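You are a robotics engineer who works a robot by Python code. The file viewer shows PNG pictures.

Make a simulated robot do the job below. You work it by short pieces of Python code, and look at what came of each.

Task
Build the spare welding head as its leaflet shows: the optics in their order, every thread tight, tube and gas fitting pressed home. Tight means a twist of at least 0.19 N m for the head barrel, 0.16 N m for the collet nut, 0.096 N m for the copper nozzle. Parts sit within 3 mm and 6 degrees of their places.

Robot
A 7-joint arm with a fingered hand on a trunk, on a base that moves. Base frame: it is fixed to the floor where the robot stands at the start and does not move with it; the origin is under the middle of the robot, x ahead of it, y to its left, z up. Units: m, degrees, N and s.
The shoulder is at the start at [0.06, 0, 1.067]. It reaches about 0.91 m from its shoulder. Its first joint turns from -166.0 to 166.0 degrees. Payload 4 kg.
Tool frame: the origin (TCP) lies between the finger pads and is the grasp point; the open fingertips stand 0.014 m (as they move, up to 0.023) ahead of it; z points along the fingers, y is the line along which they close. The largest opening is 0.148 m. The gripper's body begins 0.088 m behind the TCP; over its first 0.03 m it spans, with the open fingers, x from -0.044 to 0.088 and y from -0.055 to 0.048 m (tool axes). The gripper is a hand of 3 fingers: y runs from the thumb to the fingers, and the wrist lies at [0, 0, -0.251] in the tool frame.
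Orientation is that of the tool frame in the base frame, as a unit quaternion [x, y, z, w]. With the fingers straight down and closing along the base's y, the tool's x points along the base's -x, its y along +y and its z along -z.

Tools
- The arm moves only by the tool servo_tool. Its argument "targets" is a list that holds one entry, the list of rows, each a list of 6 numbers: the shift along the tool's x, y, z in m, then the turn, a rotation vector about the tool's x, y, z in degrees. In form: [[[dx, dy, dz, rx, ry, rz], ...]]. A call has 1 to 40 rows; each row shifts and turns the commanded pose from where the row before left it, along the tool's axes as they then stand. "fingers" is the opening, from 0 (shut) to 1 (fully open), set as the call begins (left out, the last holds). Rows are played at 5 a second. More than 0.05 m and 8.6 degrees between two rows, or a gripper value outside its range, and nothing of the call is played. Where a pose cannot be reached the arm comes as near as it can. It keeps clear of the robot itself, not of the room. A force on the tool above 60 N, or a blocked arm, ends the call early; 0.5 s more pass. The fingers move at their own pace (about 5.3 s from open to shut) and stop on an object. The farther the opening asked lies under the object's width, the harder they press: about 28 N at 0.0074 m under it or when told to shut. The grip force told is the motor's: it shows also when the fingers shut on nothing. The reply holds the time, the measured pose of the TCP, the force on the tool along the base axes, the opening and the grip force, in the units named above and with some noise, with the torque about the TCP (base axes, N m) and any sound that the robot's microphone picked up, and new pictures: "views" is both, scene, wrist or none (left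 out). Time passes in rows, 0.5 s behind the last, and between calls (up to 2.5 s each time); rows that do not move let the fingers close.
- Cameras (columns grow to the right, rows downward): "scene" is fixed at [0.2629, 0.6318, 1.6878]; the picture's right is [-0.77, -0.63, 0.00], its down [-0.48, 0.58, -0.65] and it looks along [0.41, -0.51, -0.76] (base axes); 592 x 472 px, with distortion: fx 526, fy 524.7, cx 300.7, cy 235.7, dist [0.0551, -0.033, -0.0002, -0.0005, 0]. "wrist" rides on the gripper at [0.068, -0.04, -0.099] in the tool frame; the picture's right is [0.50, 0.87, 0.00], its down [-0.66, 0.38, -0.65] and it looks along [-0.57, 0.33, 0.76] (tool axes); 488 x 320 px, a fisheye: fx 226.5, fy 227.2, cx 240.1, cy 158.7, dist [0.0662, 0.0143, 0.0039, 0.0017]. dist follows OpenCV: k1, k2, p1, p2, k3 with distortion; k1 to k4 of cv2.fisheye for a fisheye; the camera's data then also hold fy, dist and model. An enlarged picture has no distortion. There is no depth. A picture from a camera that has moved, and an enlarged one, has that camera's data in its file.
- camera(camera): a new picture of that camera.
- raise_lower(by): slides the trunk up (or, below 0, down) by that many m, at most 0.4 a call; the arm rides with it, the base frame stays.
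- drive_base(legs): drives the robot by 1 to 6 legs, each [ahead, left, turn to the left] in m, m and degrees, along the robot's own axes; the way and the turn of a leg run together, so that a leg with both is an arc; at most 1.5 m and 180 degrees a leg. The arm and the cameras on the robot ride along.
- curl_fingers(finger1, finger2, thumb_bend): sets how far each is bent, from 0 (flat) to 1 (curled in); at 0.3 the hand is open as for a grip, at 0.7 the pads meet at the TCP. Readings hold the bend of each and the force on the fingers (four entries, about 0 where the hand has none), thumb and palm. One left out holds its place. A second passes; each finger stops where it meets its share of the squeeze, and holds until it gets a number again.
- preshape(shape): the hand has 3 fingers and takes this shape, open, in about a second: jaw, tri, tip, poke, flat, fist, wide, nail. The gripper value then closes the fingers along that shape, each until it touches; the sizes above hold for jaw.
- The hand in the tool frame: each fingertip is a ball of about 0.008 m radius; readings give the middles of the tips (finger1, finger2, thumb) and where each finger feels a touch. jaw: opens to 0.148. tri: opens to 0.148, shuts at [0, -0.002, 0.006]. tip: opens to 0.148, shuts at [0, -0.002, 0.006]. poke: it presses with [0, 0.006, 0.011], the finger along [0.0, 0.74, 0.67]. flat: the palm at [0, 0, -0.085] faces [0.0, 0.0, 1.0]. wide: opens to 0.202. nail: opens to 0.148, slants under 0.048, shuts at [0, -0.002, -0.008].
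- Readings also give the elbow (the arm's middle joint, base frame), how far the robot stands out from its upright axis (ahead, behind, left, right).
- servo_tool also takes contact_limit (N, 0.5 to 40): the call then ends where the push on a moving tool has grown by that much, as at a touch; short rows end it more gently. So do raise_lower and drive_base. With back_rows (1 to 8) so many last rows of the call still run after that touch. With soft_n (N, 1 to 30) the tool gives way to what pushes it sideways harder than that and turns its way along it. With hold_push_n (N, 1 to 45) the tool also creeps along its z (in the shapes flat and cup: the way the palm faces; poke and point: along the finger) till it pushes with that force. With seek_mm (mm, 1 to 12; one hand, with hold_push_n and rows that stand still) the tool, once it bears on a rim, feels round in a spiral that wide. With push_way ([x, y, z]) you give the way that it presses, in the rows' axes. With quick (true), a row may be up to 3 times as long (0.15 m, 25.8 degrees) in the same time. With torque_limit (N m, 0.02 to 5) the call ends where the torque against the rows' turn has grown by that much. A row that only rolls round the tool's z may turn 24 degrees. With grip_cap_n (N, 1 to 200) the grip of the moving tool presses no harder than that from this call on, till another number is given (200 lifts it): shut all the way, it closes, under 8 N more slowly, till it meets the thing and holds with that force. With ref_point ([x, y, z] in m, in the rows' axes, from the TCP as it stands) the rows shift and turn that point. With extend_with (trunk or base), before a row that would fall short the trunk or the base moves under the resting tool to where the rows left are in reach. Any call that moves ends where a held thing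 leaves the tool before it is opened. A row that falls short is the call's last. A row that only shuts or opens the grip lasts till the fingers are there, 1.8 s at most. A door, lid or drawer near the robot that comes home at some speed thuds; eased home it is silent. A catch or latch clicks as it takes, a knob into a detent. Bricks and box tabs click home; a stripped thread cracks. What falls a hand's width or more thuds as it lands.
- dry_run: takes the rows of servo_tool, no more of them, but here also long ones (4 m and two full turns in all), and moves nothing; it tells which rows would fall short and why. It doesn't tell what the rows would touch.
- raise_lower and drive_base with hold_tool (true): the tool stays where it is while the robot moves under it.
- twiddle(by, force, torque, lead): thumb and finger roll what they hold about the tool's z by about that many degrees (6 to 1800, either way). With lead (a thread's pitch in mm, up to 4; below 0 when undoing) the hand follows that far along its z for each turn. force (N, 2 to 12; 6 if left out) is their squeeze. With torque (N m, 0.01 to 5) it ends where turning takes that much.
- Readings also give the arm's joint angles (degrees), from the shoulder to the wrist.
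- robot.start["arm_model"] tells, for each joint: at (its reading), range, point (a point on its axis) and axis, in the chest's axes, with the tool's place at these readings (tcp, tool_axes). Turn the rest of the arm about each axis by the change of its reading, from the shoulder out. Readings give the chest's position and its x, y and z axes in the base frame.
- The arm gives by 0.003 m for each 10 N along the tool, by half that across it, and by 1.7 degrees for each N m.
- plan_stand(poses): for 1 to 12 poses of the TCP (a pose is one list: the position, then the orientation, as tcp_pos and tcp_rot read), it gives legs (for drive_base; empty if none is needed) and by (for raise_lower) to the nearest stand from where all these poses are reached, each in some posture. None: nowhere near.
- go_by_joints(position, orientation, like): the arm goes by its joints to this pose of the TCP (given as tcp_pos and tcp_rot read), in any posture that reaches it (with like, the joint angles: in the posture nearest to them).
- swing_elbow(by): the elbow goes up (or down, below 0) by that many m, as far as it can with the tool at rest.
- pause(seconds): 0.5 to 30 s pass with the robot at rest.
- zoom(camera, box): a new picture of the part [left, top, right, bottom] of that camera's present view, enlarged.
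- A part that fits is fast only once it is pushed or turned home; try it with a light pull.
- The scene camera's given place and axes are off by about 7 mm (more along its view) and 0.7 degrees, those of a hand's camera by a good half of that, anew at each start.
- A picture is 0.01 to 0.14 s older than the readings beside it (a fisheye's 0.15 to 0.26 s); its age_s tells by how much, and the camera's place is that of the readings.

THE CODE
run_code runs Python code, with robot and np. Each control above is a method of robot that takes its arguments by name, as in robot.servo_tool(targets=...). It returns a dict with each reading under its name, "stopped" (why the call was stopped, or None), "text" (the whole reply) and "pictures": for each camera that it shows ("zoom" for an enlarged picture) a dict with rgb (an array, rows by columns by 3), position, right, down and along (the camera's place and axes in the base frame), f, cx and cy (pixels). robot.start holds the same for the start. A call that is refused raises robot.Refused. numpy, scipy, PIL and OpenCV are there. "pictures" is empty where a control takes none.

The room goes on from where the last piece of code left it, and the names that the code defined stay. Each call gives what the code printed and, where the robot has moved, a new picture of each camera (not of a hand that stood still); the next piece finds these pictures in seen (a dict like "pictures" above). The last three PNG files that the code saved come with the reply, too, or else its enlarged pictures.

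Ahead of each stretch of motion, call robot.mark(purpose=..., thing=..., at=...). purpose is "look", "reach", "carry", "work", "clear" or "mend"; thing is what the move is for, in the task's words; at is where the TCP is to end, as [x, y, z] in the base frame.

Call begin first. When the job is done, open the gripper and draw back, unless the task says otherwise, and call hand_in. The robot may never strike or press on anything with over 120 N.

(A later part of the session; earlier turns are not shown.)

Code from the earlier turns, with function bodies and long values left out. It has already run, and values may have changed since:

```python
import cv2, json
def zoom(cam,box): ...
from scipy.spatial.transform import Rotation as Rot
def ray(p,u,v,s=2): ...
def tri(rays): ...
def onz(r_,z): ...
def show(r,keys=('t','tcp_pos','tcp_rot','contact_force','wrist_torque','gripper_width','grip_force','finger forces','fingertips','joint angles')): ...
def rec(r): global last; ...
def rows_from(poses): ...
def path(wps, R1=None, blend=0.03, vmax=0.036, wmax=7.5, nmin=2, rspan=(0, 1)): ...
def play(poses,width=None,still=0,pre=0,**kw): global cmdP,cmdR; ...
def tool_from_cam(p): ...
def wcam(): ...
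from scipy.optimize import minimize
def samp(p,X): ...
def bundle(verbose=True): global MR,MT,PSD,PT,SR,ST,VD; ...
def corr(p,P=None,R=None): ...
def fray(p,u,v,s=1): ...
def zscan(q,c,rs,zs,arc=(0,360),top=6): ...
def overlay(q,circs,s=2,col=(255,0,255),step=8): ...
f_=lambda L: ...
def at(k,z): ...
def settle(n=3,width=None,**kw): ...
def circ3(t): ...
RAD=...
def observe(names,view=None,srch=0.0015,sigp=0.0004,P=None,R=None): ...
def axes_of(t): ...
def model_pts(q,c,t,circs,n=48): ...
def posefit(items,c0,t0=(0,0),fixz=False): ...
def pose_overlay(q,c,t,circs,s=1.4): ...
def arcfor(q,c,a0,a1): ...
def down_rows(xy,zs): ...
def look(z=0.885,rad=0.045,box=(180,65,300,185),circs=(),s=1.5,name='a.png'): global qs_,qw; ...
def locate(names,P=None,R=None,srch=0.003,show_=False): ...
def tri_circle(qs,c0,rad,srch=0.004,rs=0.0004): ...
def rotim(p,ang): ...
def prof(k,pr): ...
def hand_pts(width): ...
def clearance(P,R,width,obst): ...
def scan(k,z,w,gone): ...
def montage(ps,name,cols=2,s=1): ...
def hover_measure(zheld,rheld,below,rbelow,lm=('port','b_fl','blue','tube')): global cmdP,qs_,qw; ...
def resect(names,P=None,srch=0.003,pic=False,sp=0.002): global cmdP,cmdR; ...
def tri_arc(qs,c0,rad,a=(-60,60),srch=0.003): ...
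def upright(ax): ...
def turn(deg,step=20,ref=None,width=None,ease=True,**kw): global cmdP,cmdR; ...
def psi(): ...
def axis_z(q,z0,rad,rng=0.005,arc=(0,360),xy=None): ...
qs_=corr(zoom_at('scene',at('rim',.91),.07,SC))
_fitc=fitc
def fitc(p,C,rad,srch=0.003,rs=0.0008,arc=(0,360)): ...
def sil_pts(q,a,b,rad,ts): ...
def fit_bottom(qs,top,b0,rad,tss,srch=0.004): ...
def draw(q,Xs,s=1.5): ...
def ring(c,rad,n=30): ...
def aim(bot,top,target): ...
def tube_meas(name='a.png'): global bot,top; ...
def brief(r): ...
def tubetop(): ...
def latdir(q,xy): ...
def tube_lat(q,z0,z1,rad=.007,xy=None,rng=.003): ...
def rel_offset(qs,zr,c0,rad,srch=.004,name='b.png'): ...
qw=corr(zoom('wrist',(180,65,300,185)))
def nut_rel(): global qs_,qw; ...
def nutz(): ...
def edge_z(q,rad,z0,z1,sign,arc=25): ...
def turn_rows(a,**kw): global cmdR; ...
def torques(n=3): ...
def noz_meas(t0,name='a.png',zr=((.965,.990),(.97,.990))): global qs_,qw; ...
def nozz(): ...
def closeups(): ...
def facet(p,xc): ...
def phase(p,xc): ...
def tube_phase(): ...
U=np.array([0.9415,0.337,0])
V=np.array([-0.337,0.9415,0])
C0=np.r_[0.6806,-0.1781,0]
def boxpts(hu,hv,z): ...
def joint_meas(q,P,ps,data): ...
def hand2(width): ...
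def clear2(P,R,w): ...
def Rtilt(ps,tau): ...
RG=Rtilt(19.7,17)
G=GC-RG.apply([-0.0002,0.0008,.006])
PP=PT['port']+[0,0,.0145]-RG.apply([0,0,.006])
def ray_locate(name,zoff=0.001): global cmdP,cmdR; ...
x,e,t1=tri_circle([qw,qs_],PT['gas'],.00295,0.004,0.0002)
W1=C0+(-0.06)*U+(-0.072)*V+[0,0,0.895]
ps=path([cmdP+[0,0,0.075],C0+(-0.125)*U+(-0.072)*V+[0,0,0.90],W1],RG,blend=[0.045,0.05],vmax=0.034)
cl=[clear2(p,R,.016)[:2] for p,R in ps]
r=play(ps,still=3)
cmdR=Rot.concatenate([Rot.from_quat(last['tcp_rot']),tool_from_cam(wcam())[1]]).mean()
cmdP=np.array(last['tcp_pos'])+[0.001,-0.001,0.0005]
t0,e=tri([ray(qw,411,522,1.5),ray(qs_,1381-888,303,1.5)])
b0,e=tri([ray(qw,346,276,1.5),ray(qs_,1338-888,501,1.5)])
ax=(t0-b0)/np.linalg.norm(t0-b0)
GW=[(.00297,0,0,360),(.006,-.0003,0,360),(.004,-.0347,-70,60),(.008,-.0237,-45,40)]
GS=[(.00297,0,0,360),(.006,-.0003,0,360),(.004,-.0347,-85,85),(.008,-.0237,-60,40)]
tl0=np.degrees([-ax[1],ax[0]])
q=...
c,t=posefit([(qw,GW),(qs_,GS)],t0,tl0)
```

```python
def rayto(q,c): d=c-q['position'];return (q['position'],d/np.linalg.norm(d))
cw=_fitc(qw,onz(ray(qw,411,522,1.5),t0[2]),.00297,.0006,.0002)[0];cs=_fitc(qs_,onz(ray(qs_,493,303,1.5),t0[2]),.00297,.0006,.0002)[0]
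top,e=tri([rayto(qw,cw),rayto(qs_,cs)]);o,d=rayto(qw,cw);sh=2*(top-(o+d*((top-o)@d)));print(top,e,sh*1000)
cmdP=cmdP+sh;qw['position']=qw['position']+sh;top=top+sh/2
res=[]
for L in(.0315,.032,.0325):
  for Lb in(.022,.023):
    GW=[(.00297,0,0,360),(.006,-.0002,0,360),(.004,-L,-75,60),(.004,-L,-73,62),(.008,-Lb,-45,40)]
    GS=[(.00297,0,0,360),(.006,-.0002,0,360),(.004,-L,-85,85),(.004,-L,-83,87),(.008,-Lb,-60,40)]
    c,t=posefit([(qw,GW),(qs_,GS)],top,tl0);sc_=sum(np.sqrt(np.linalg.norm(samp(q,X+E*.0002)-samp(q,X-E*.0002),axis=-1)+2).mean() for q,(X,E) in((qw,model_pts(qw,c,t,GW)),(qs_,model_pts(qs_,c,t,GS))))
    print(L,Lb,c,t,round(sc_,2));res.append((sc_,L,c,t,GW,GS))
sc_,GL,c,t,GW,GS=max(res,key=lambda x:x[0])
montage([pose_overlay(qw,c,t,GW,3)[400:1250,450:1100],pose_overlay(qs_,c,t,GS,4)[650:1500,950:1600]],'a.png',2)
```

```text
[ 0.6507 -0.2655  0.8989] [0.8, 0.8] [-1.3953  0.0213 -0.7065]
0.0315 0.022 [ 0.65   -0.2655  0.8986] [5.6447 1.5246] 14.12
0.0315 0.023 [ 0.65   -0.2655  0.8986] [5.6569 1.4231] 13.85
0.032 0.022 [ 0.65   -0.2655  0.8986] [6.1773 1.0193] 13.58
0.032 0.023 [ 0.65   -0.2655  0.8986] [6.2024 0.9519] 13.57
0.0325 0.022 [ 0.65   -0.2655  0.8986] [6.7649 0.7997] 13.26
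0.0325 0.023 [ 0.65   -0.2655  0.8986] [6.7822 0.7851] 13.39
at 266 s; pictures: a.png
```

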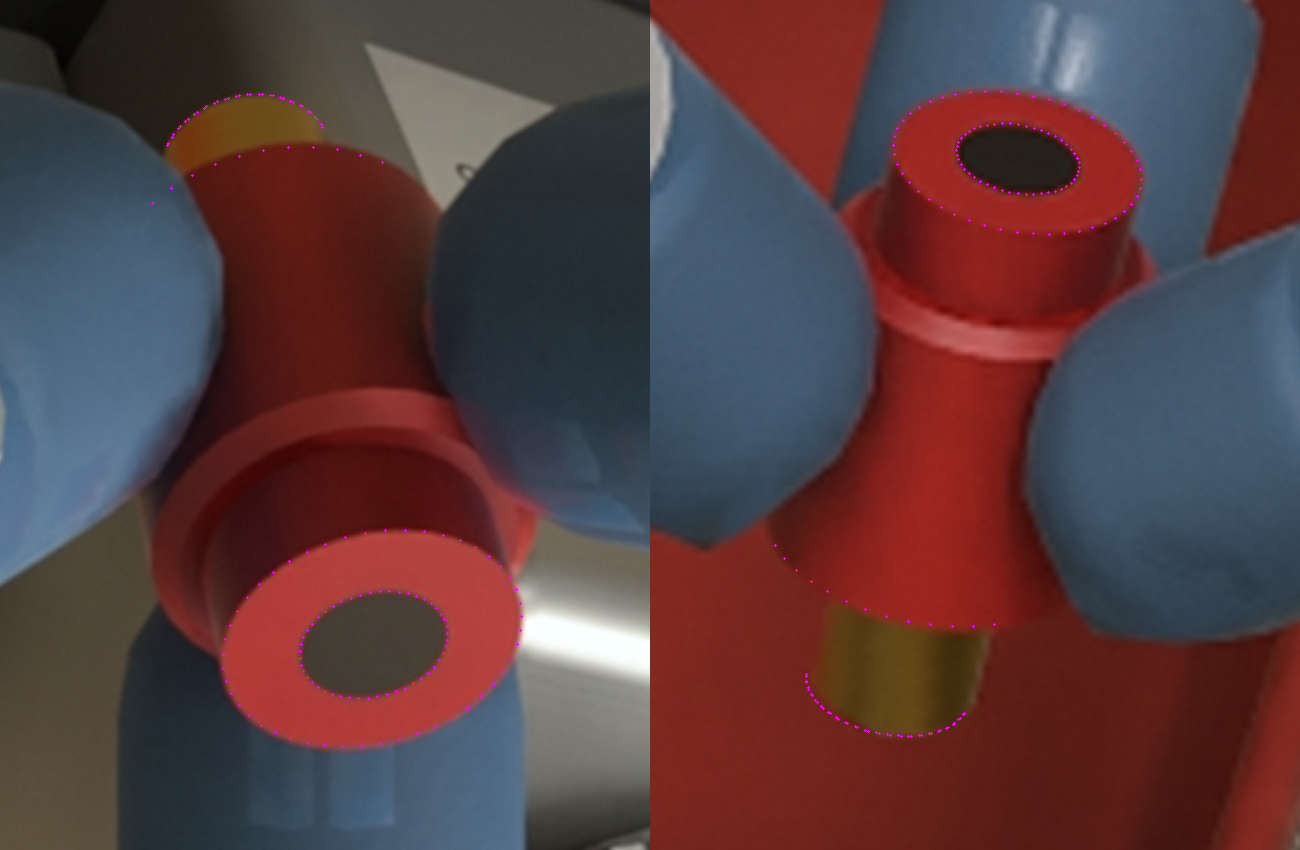

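```python
full=wcam(); sc=robot.camera(camera='scene')['pictures']['scene']
from PIL import Image
Image.fromarray(cv2.resize(full['rgb'].astype(np.uint8),None,fx=2,fy=2,interpolation=cv2.INTER_CUBIC)).save('w.png')
Image.fromarray(cv2.resize(sc['rgb'].astype(np.uint8),None,fx=2,fy=2,interpolation=cv2.INTER_CUBIC)).save('s.png')
look(c-[0,0,0.012],0.05,name='a.png')
montage([pose_overlay(qw,c,t,GW),pose_overlay(qs_,c,t,GS)],'a.png',2)
brief(last)
print(PT['port'],RAD['port'])
```

```text
{'t': 265.5, 'tcp_pos': [0.6502, -0.2661, 0.8949], 'contact_force': [-0.2, -0.3, -0.6], 'mean force': [0.01, 0.12, 0.1], 'wrist_torque': [-0.01, 0.0, -0.02], 'gripper_width': 0.0129, 'finger forces': [6.4, 6.6, 0.0, 0.0, 6.3, 0.0], 'joint angles': [38.1, 48.5, 18.5, 73.7, -1.7, 71.4, -133.2]}
[ 0.7002 -0.2325  0.8283] 0.011
at 266 s; pictures: w.png, s.png, a.png
```

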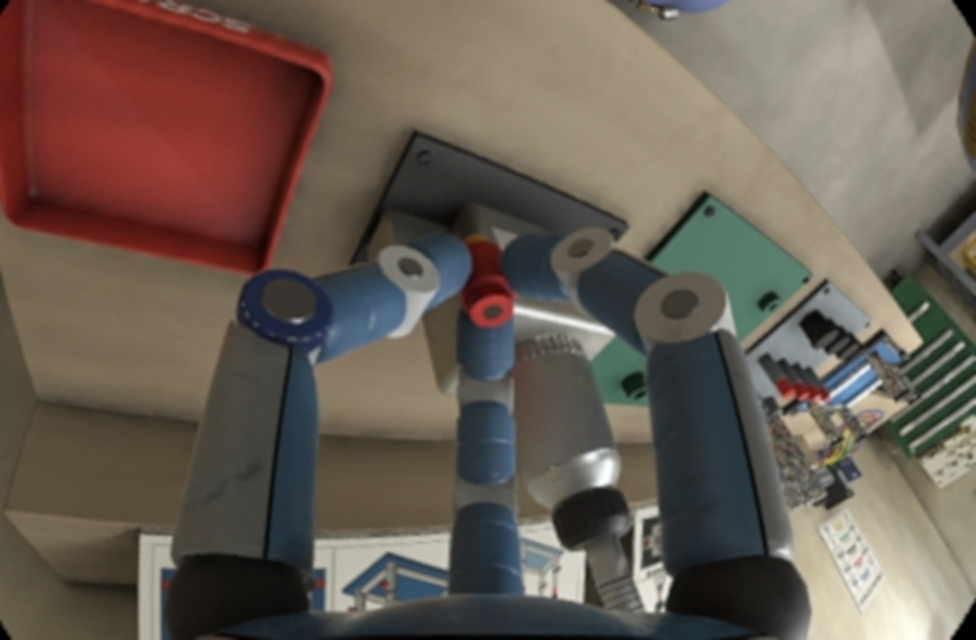

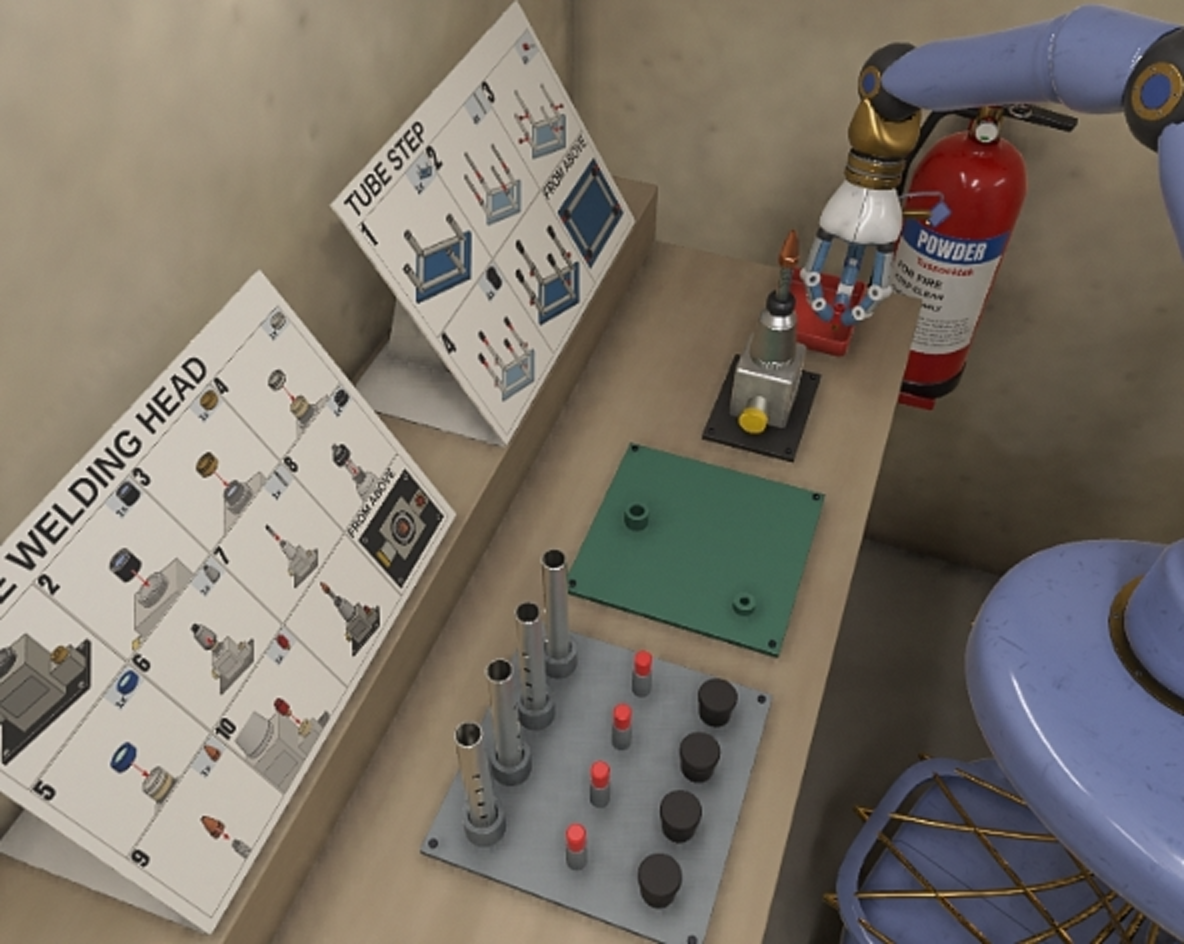

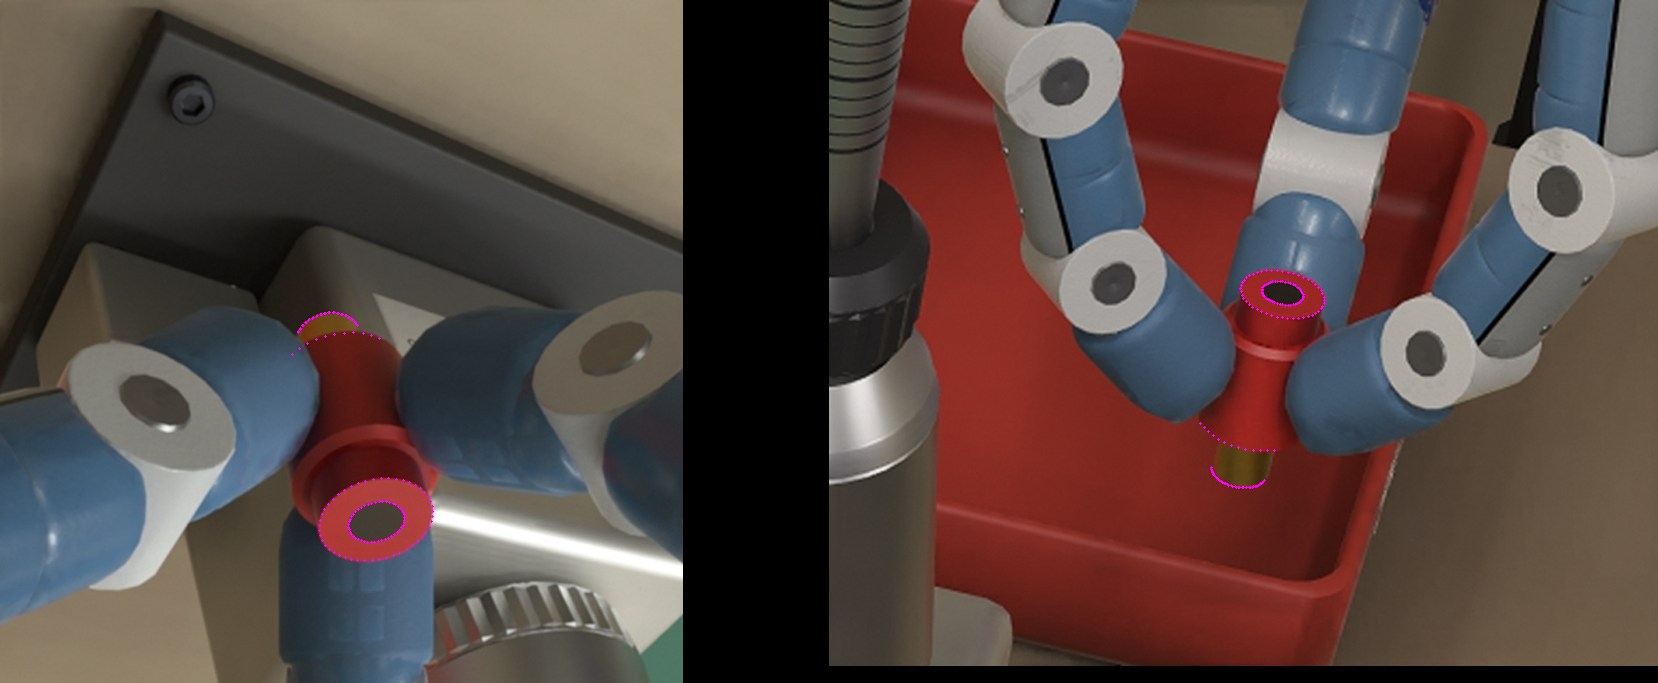

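```python
tt=np.array([5.4,1.35]);ax=axes_of(tt)[:,2];top=c.copy();bot=c-GL*ax
g_top=cmdR.inv().apply(top-cmdP);g_bot=cmdR.inv().apply(bot-cmdP);print(g_top,g_bot)
P1,R1=aim(bot,top,PT['port']+[0,0,0.007])
R1=Rot.from_rotvec(np.radians(1.0)*np.cross([0,0,1],-V))*R1
P1=PT['port']+[0,0,0.007]-R1.apply(g_bot)
print(P1,np.degrees(np.arccos(-R1.as_matrix()[2,2])))
for dz in(0,-.007,-.012,-.0165): print(dz,clear2(P1+[0,0,dz],R1,0.016))
mid=P1-0.012*V-0.008*U+[0,0,0.022]
ps=path([mid,P1-0.002*V],R1,blend=0.02,vmax=0.02)
for p,r_ in ps: print(p.round(4),clear2(p,r_,0.016),(p+r_.apply(g_bot)).round(4))
print(robot.dry_run(targets=[rows_from(ps)])['text'])
```

```text
[-0.0007  0.0025 -0.0033] [-0.001  -0.0038  0.0275]
[ 0.7003 -0.2349  0.863 ] 12.523755883018033
0 (3.2, 16.1, 16.5)
-0.007 (-0.1, 16.1, 9.7)
-0.012 (-0.4, 15.7, 5.0)
-0.0165 (-0.5, 15.7, 1.0)
[ 0.6527 -0.266   0.8941] (31.4, 31.6, 60.4) [ 0.6522 -0.2615  0.8667]
[ 0.6614 -0.2626  0.8923] (28.7, 27.7, 54.9) [ 0.661  -0.2584  0.8648]
[ 0.676  -0.2569  0.8893] (26.4, 24.2, 48.2) [ 0.6756 -0.2533  0.8617]
[ 0.6896 -0.2506  0.8844] (22.4, 23.5, 41.3) [ 0.6893 -0.2474  0.8568]
[ 0.6983 -0.2429  0.8738] (13.9, 21.3, 28.7) [ 0.6981 -0.2402  0.8461]
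[ 0.7004 -0.2383  0.8657] (7.5, 18.6, 19.9) [ 0.7003 -0.2358  0.8381]
[ 0.701  -0.2368  0.863 ] (4.7, 17.8, 17.0) [ 0.7009 -0.2344  0.8353]
every row is in reach
fingertips at the last pose, as now bent (base frame): [[0.686, -0.232, 0.86], [0.709, -0.223, 0.859], [0.704, -0.247, 0.855]]
at 266 s; pictures: scene, wrist
```

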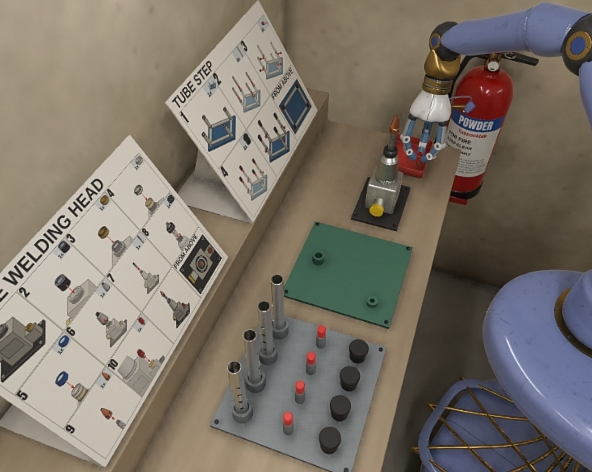

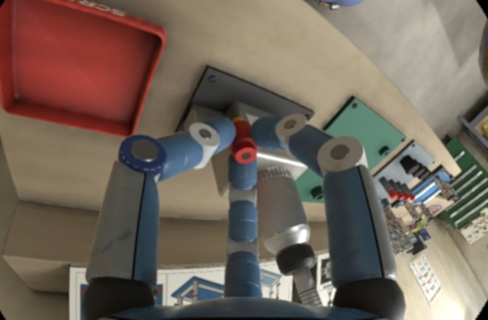

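```python
robot.mark(purpose='carry',thing='gas fitting',at=[float(x) for x in P1-[0,0,0.0165]])
ps=path([mid,P1-0.001*V],R1,blend=0.02,vmax=0.018)
r=play(ps,still=3);brief(r)
full=wcam();print(tool_from_cam(full)[0])
look(cmdP-[0,0,0.005],0.05,box=(195,75,285,175),circs=[(PT['port'],0.011),(PT['port'],0.0042)])
```

```text
{'t': 267.6, 'tcp_pos': [0.6993, -0.2347, 0.8646], 'contact_force': [-0.1, -0.2, 0.7], 'mean force': [-0.02, -0.01, 0.07], 'wrist_torque': [0.0, 0.0, -0.01], 'gripper_width': 0.0129, 'finger forces': [6.4, 6.4, 0.0, 0.0, 6.3, 0.0], 'joint angles': [30.1, 54.1, 17.0, 67.5, -4.7, 67.8, -126.7]}
[ 0.6988 -0.2337  0.8641]
at 268 s; pictures: scene, wrist, a.png
```

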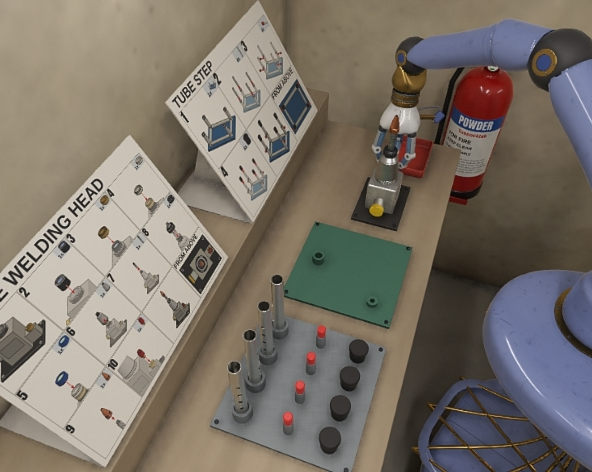

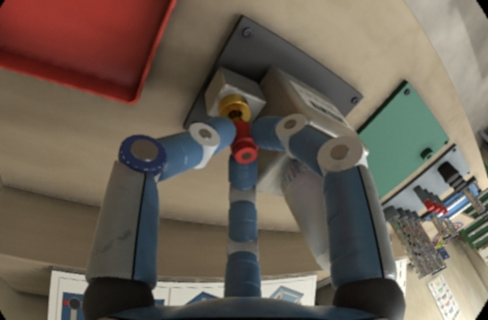

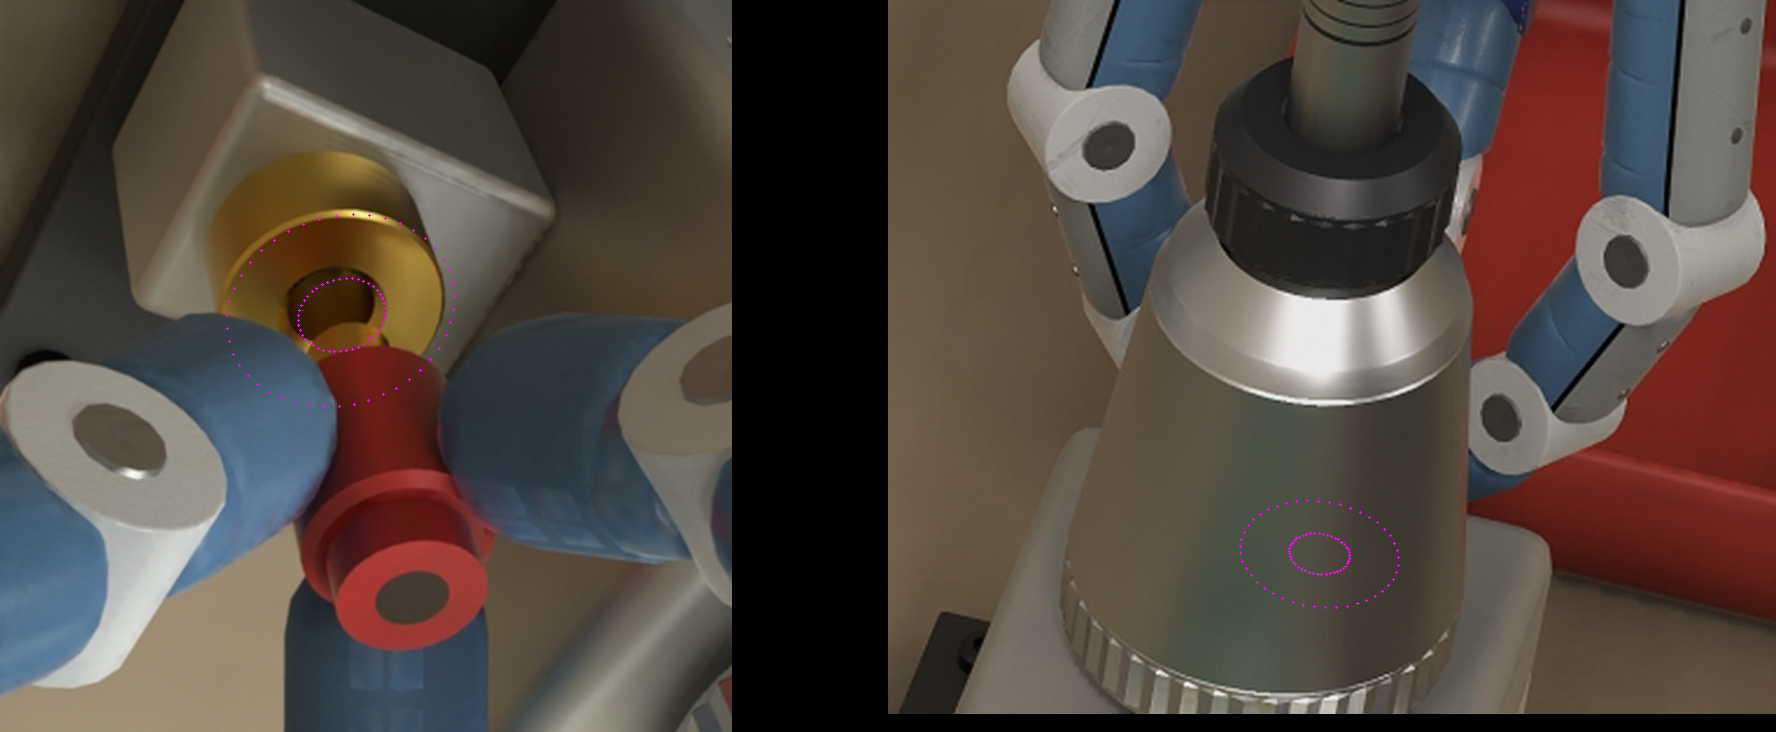

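```python
full=wcam();Rm=Rot.concatenate([Rot.from_quat(last['tcp_rot']),tool_from_cam(full)[1]]).mean()
print('rot diff',np.degrees((Rm*cmdR.inv()).as_rotvec()))
z=(last['tcp_pos'][2]+0.001+tool_from_cam(full)[0][2]-0.0005)/2;P=np.r_[cmdP[:2],z]
pz=zoom('wrist',(205,80,275,170));q=corr(pz,P,Rm)
PC=[(0.0108,0,-100,100),(0.0042,-0.001,-70,70)]
# fit xy only
def fxy(q,c0,circs):
    def f(x,dr):
        X,E=model_pts(q,c0+np.r_[x,0]/1000,(0,0),circs);return -np.sqrt(np.linalg.norm(samp(q,X+E*dr)-samp(q,X-E*dr),axis=-1)+2).mean()
    g=[(f((a,b),.0003),a,b) for a in np.arange(-3,3.1,.25) for b in np.arange(-3,3.1,.25)];x=np.array(min(g)[1:])
    x=minimize(f,x,args=(.00015,),method='Nelder-Mead',options=dict(initial_simplex=x+np.r_[np.zeros((1,2)),np.eye(2)*.2])).x
    return c0+np.r_[x,0]/1000
for cs in (PC,PC[:1],PC[1:],[(0.0042,0,-70,70)],[(0.011,-0.0005,-100,100)]): print(fxy(q,PT['port'],cs))
cp=fxy(q,PT['port'],PC)
topn=P+Rm.apply(g_top);botn=P+Rm.apply(g_bot);axn=(topn-botn)/np.linalg.norm(topn-botn);tn=np.degrees([-axn[1],axn[0]])
print('P',P,'top',topn,'bot',botn,'tilt',tn,'port-bot',cp-botn)
c2,t2=posefit([(q,GW)],topn,tn,fixz=True);print(c2,t2,c2-GL*axes_of(t2)[:,2])
montage([pose_overlay(q,cp,(0,0),PC,1.8),pose_overlay(q,topn,tn,GW,1.8)],'a.png',2)
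```

```text
rot diff [-0.1085 -0.2402  0.1084]
[ 0.7011 -0.233   0.8283]
[ 0.7014 -0.2322  0.8283]
[ 0.7008 -0.2327  0.8283]
[ 0.7004 -0.2333  0.8283]
[ 0.7012 -0.2324  0.8283]
P [ 0.7006 -0.2358  0.8646] top [ 0.7007 -0.234   0.8684] bot [ 0.7006 -0.2335  0.8369] tilt [0.8326 0.0985] port-bot [ 0.0004  0.0005 -0.0086]
[ 0.7007 -0.2339  0.8684] [1.2311 0.2408] [ 0.7006 -0.2332  0.8369]
at 268 s; pictures: a.png
```

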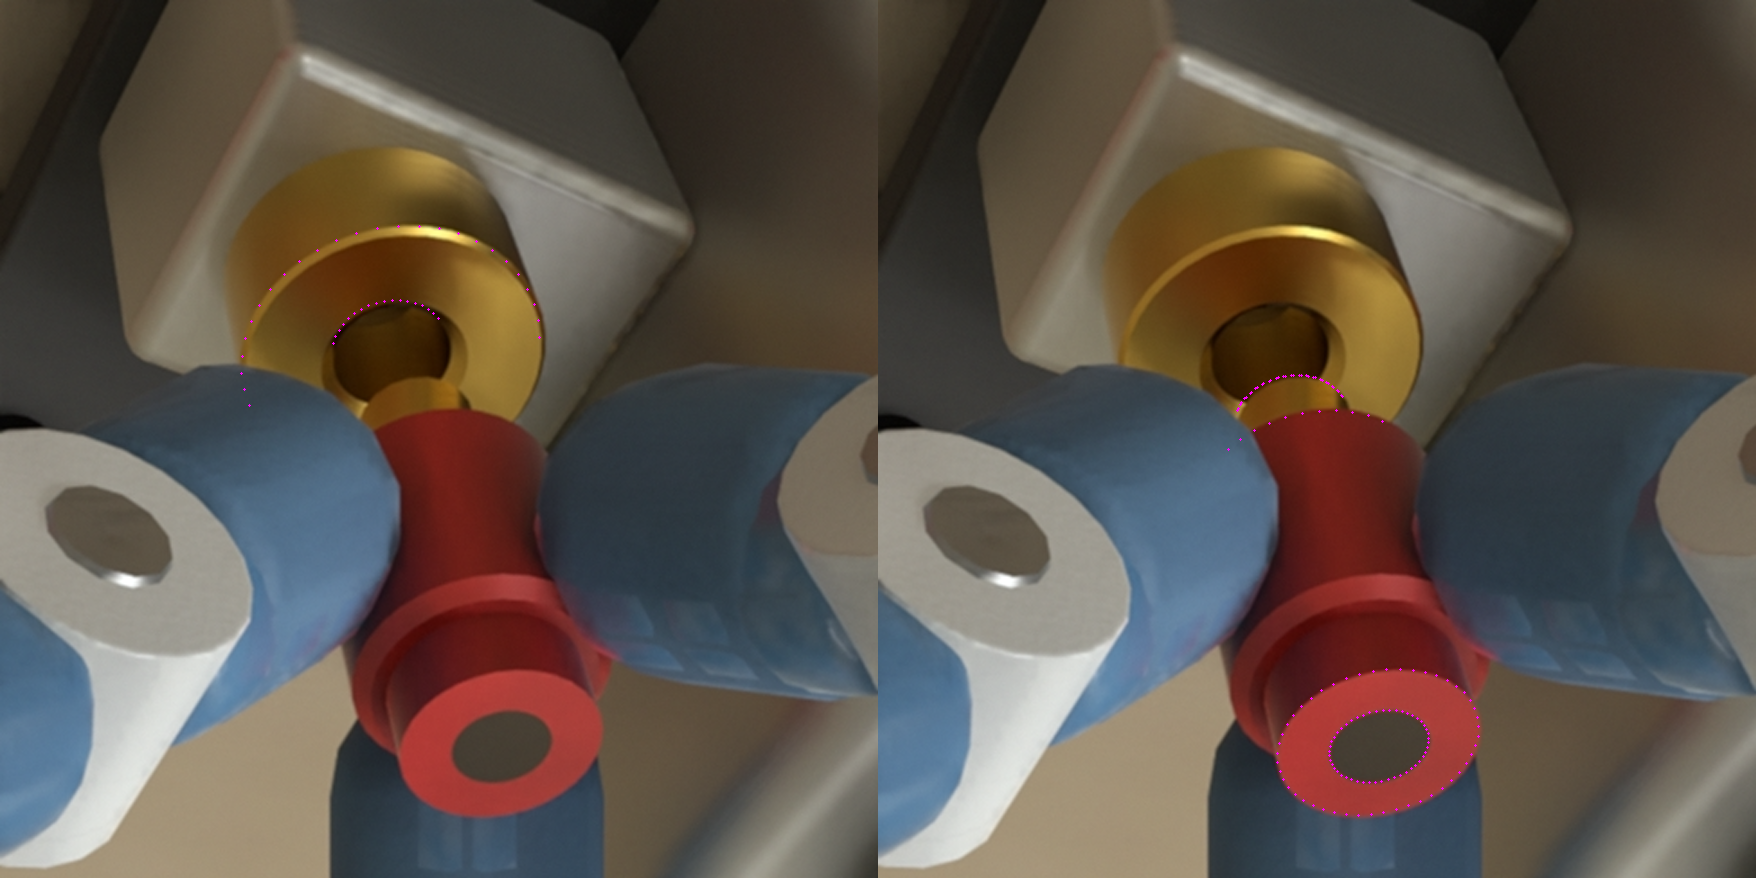

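```python
cp=np.array([0.7011,-0.2327,0.8283])
cmdP=P+PT['port']-cp;cmdR=Rm
botn=cmdP+cmdR.apply(g_bot)+[0,0.0001,0];xy=cmdP[:2]+PT['port'][:2]-botn[:2];z0=cmdP[2];h=botn[2]-PT['port'][2];print(xy-cmdP[:2],h)
robot.mark(purpose='work',thing='gas fitting',at=[float(xy[0]),float(xy[1]),float(z0-h-0.0095)])
zs=z0-np.array([.0025,.005,.007,.0085,.010,.0115,.013,.0145,.016,.017,.018])
r=play(down_rows(xy,zs),still=3,contact_limit=3);brief(r);print(r['text'][:400])
full=wcam();print(tool_from_cam(full)[0])
cmdP=np.r_[xy,(last['tcp_pos'][2]+0.001+tool_from_cam(full)[0][2]-0.0005)/2]
q=corr(zoom('wrist',(200,85,290,175)));montage([overlay(q,[(PT['port'],0.011)],2)],'a.png',1);print(cmdP,cmdP+cmdR.apply(g_bot))
```

```text
[0.0005 0.0007] 0.008605303105905238
{'t': 269.4, 'stopped': "stopped in row 6: the force on the tool changed by as much as was asked; the commanded pose now lies on the row's line, as far along as the tool got", 'tcp_pos': [0.7002, -0.2335, 0.8541], 'contact_force': [0.0, -0.3, 0.6], 'wrist_torque': [0.03, 0.03, 0.02], 'gripper_width': 0.0129, 'finger forces': [6.8, 6.4, 0.1, 0.1, 6.9, 0.0], 'joint angles': [29.9, 54.9, 16.9, 67.6, -4.9, 66.9, -126.7]}
t: 269.4
tcp_pos: [0.7002, -0.2335, 0.8541]
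tcp_rot: [-0.171, 0.979, 0.105, -0.022]
contact_force: [0.0, -0.3, 0.6]
wrist_torque: [0.03, 0.03, 0.02]
gripper_width: 0.0129
grip_force: 7.3
shape: tip
bend: [0.67, 0.67, 0.67]
finger forces: [6.8, 6.4, 0.1, 0.1, 6.9, 0.0]
fingertips: [[0.012, 0.007, 0.005], [-0.0117, 0.0077, 0.0063], [0.0004, -0.0143, 0.0056]]
touch: [[0.0064, 0.0039, 0.0047], [-0.007
[ 0.7008 -0.2334  0.8549]
[ 0.7002 -0.2349  0.8547] [ 0.7002 -0.2326  0.827 ]
at 269 s; pictures: scene, wrist, a.png
```

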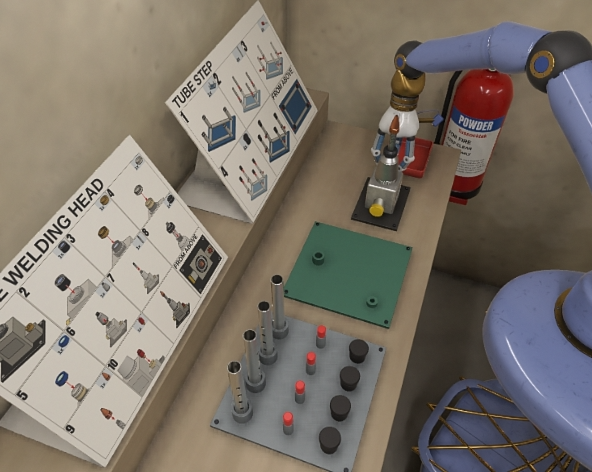

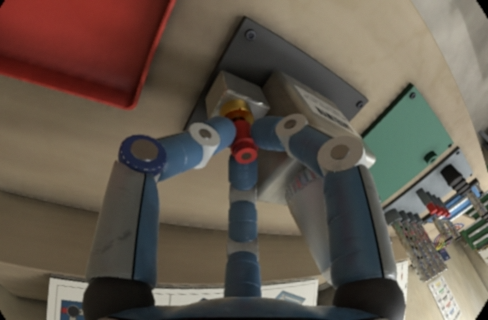

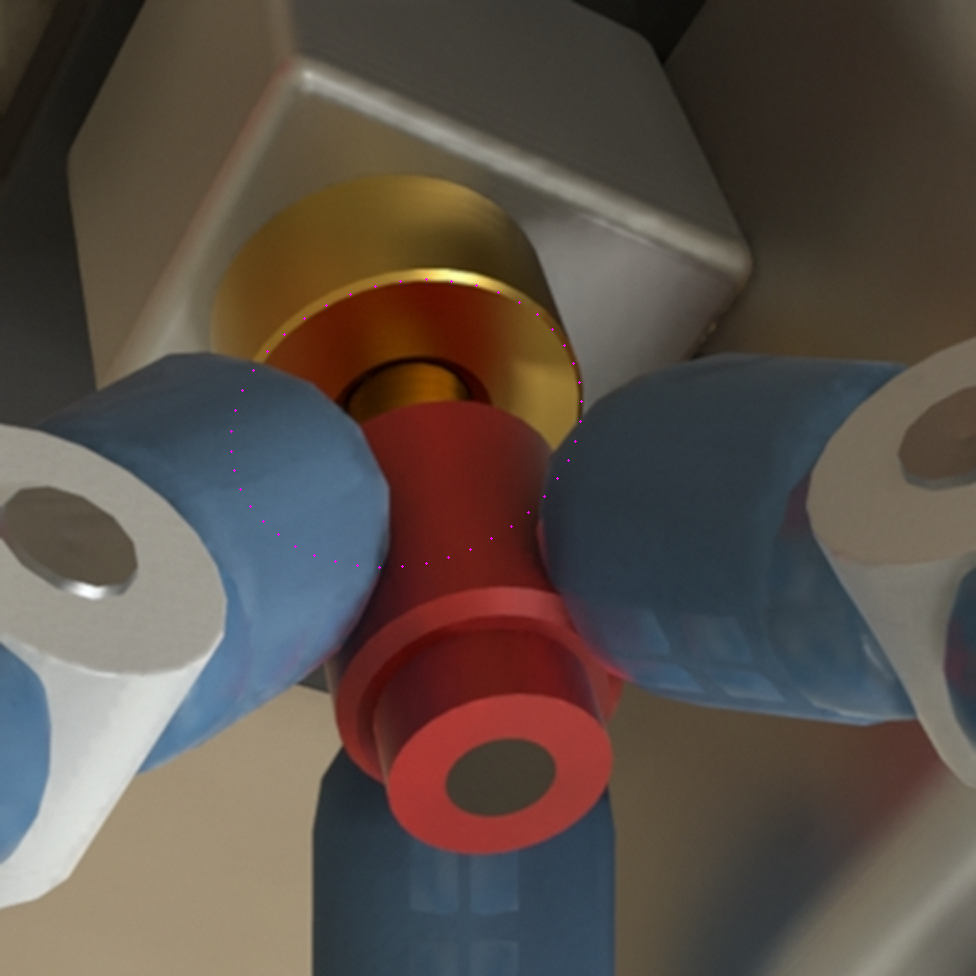

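```python
def gmeas(pic=True):
    global q,cp,c2,t2
    full=wcam();Rm=Rot.concatenate([Rot.from_quat(last['tcp_rot']),tool_from_cam(full)[1]]).mean()
    z=(last['tcp_pos'][2]+0.001+tool_from_cam(full)[0][2]-0.0005)/2;P=np.r_[cmdP[:2],z]
    q=corr(zoom('wrist',(200,85,290,175)),P,Rm)
    PC=[(0.0108,0,-60,85)];cp=fxy(q,PT['port'],PC)
    G2=[(0.00297,0,0,360),(0.006,-0.0002,0,360),(0.008,-0.022,-40,40)]
    topn=P+Rm.apply(g_top);botn=P+Rm.apply(g_bot);axn=(topn-botn)/np.linalg.norm(topn-botn);tn=np.degrees([-axn[1],axn[0]])
    c2,t2=posefit([(q,G2)],topn,tn,fixz=True);c3,t3=posefit([(q,G2)],topn,tn)
    print('P',P,'port',cp,'\n nominal top',topn,tn,'\n fixz',c2,t2,c2-GL*axes_of(t2)[:,2],'\n free',c3,t3,c3-GL*axes_of(t3)[:,2])
    if pic: montage([pose_overlay(q,cp,(0,0),PC,1.8),pose_overlay(q,c2,t2,G2,1.8)],'a.png',2)
gmeas()
```

```text
P [ 0.7002 -0.2349  0.8547] port [ 0.7    -0.2326  0.8283] 
 nominal top [ 0.7003 -0.2331  0.8585] [0.7758 0.1048] 
 fixz [ 0.7004 -0.2328  0.8585] [0.959  1.7166] [ 0.6995 -0.2323  0.827 ] 
 free [ 0.6999 -0.2338  0.8596] [0.6579 1.2546] [ 0.6992 -0.2335  0.8281]
at 269 s; pictures: a.png
```

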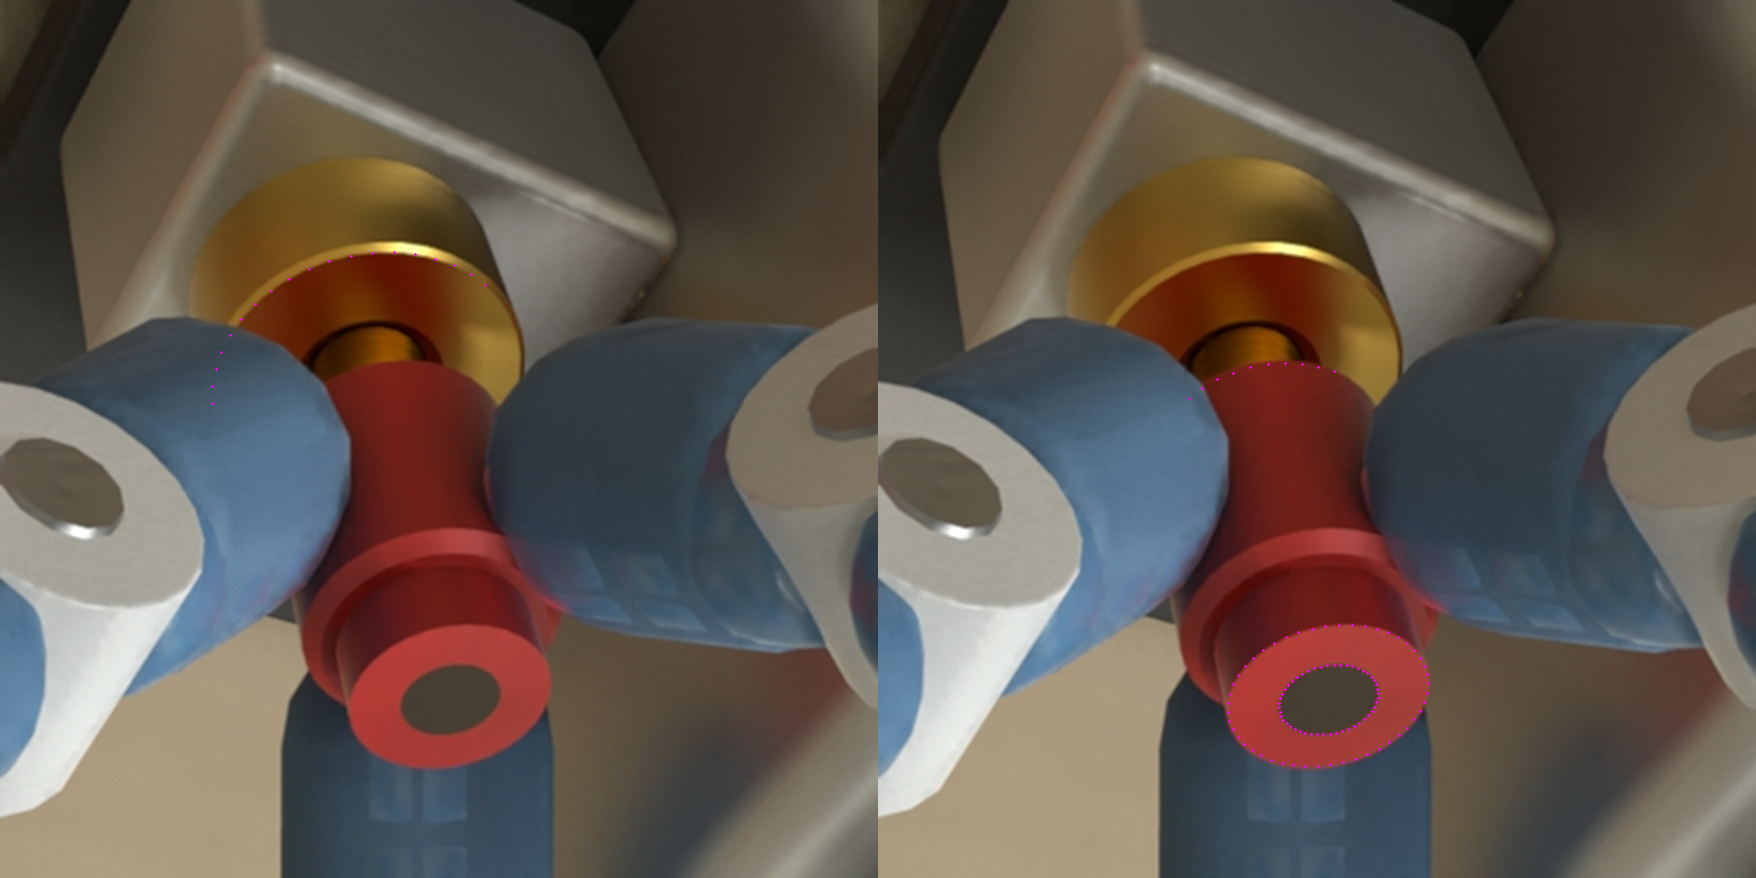

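```python
xy=cmdP[:2]+[-0.0005,0.0];z0=cmdP[2]
zs=z0-np.arange(1,11)*0.001
r=play(down_rows(xy,zs),still=3,contact_limit=6);brief(r)
cmdP=np.r_[xy,last['tcp_pos'][2]+0.0007] if r['stopped'] else cmdP
gmeas()
```

```text
{'t': 272.1, 'heard': 'snap', 'tcp_pos': [0.6999, -0.2342, 0.8465], 'contact_force': [1.6, -2.7, 4.2], 'mean force': [1.91, -2.48, 3.54], 'wrist_torque': [0.0, -0.03, 0.02], 'gripper_width': 0.0145, 'finger forces': [6.1, 6.0, 0.1, 0.1, 8.8, 0.0], 'joint angles': [30.0, 55.5, 16.9, 68.2, -5.0, 65.8, -126.8]}
P [ 0.6997 -0.2349  0.847 ] port [ 0.7005 -0.2324  0.8283] 
 nominal top [ 0.6997 -0.2331  0.8508] [ 0.7761 -0.0246] 
 fixz [ 0.7005 -0.2324  0.8508] [ 1.3314 -0.3703] [ 0.7007 -0.2317  0.8193] 
 free [ 0.6997 -0.234   0.8524] [0.1842 0.2957] [ 0.6995 -0.2339  0.8209]
at 272 s; pictures: scene, wrist, a.png
```

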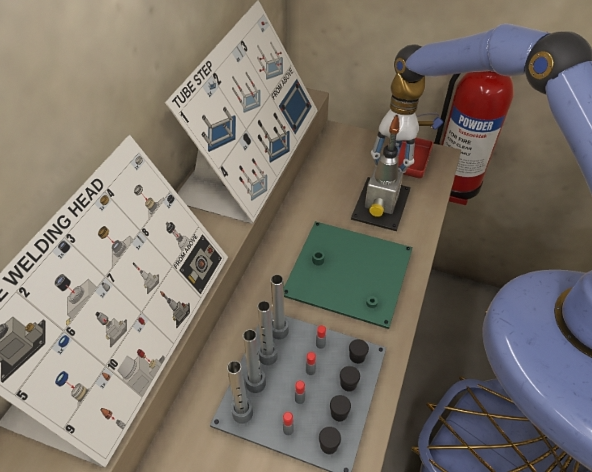

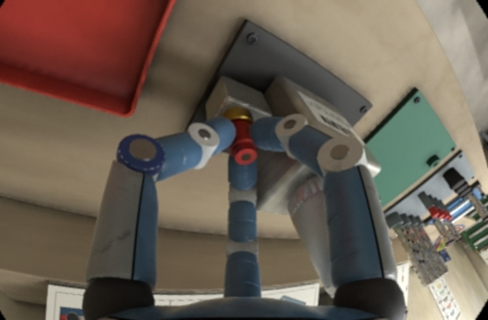

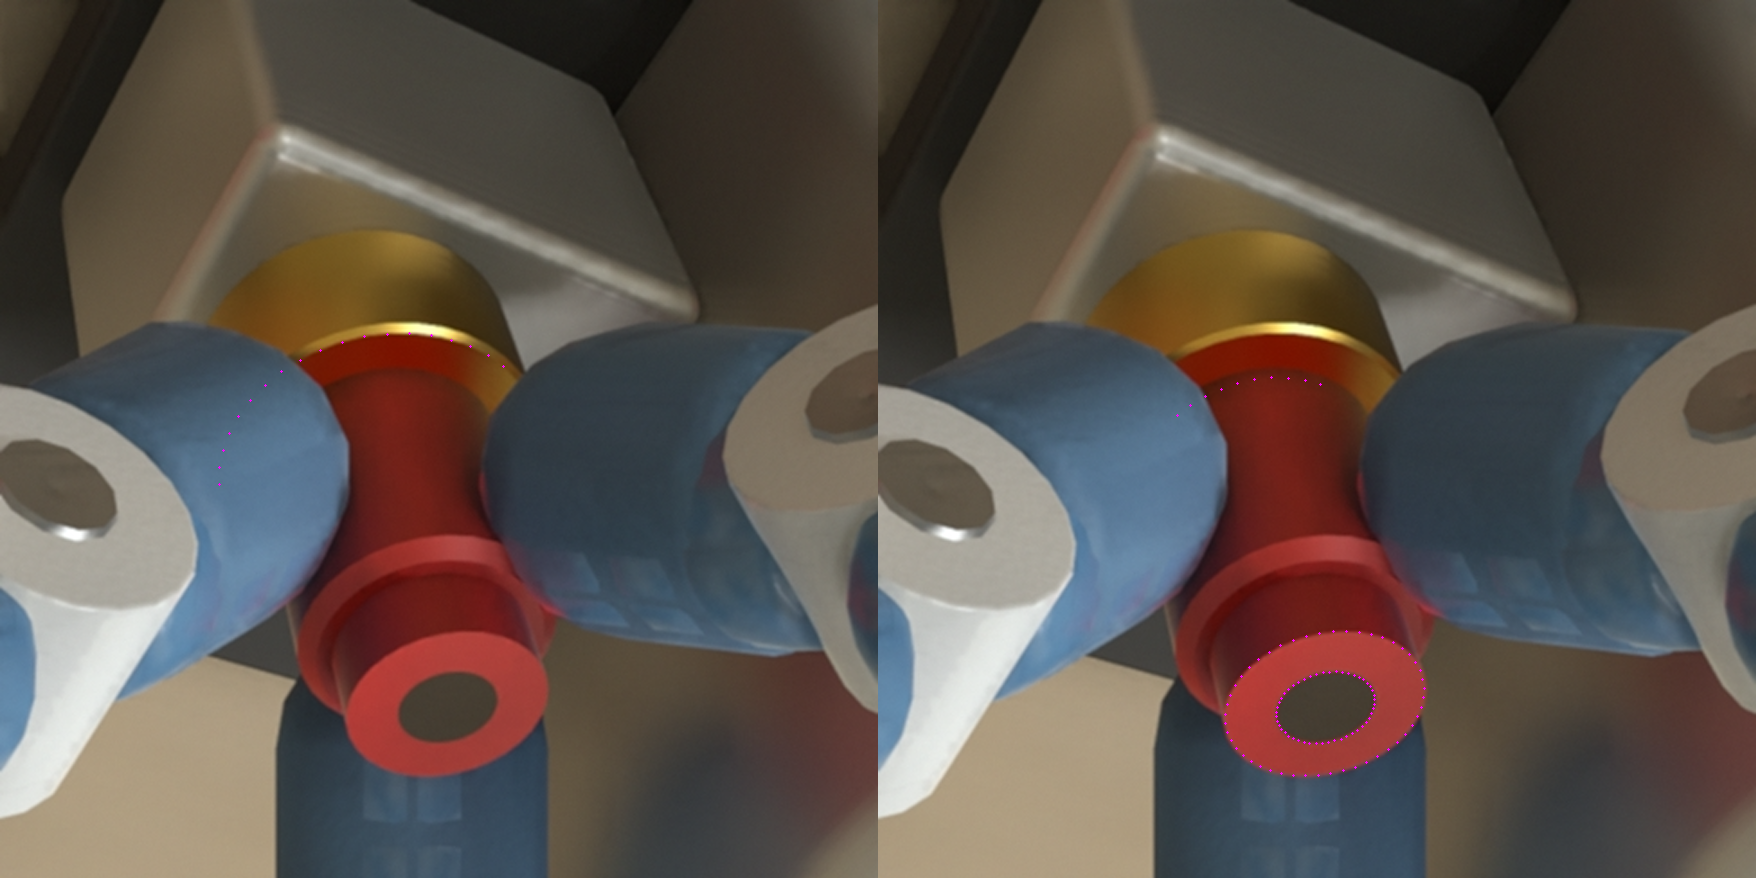

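```python
xy=cmdP[:2]+[0.0004,-0.0005];z0=cmdP[2]
r=play(down_rows(xy,[z0-0.0007,z0-0.0014]),still=3,contact_limit=6);brief(r);print(tool_from_cam(wcam())[0])
F=r.get('mean force',r['contact_force'])[2]
if F>5 and not r['stopped']:
    z1=cmdP[2];dz=(F+3.3)*0.00046
    r=play(down_rows(xy,z1+dz*np.array([.25,.55,.8,1])),still=3);brief(r);print(tool_from_cam(wcam())[0])
gmeas()
```

```text
{'t': 273.3, 'tcp_pos': [0.6995, -0.2346, 0.8456], 'contact_force': [1.5, -1.6, 7.4], 'mean force': [0.61, -1.29, 7.78], 'wrist_torque': [0.01, -0.04, 0.0], 'gripper_width': 0.0135, 'finger forces': [7.3, 7.3, 0.1, 0.1, 8.3, 0.0], 'joint angles': [30.0, 55.7, 16.9, 67.8, -5.0, 65.9, -126.9]}
[ 0.7008 -0.2333  0.8472]
{'t': 274.8, 'tcp_pos': [0.7, -0.2327, 0.8477], 'contact_force': [-1.3, -1.7, -3.1], 'mean force': [-1.21, -1.84, -3.09], 'wrist_torque': [-0.07, -0.03, -0.02], 'gripper_width': 0.0129, 'finger forces': [6.2, 5.3, 0.1, 0.0, 6.9, 0.0], 'joint angles': [29.9, 55.5, 16.9, 67.8, -5.0, 66.1, -126.7]}
[ 0.7006 -0.2339  0.8484]
P [ 0.7001 -0.2354  0.8483] port [ 0.6999 -0.2333  0.8283] 
 nominal top [ 0.7001 -0.2336  0.8521] [0.8275 0.0259] 
 fixz [ 0.6998 -0.2339  0.8521] [0.2557 0.2397] [ 0.6997 -0.2338  0.8206] 
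 free [ 0.6995 -0.2345  0.8528] [0.1775 0.1473] [ 0.6994 -0.2344  0.8213]
at 275 s; pictures: scene, wrist, a.png
```

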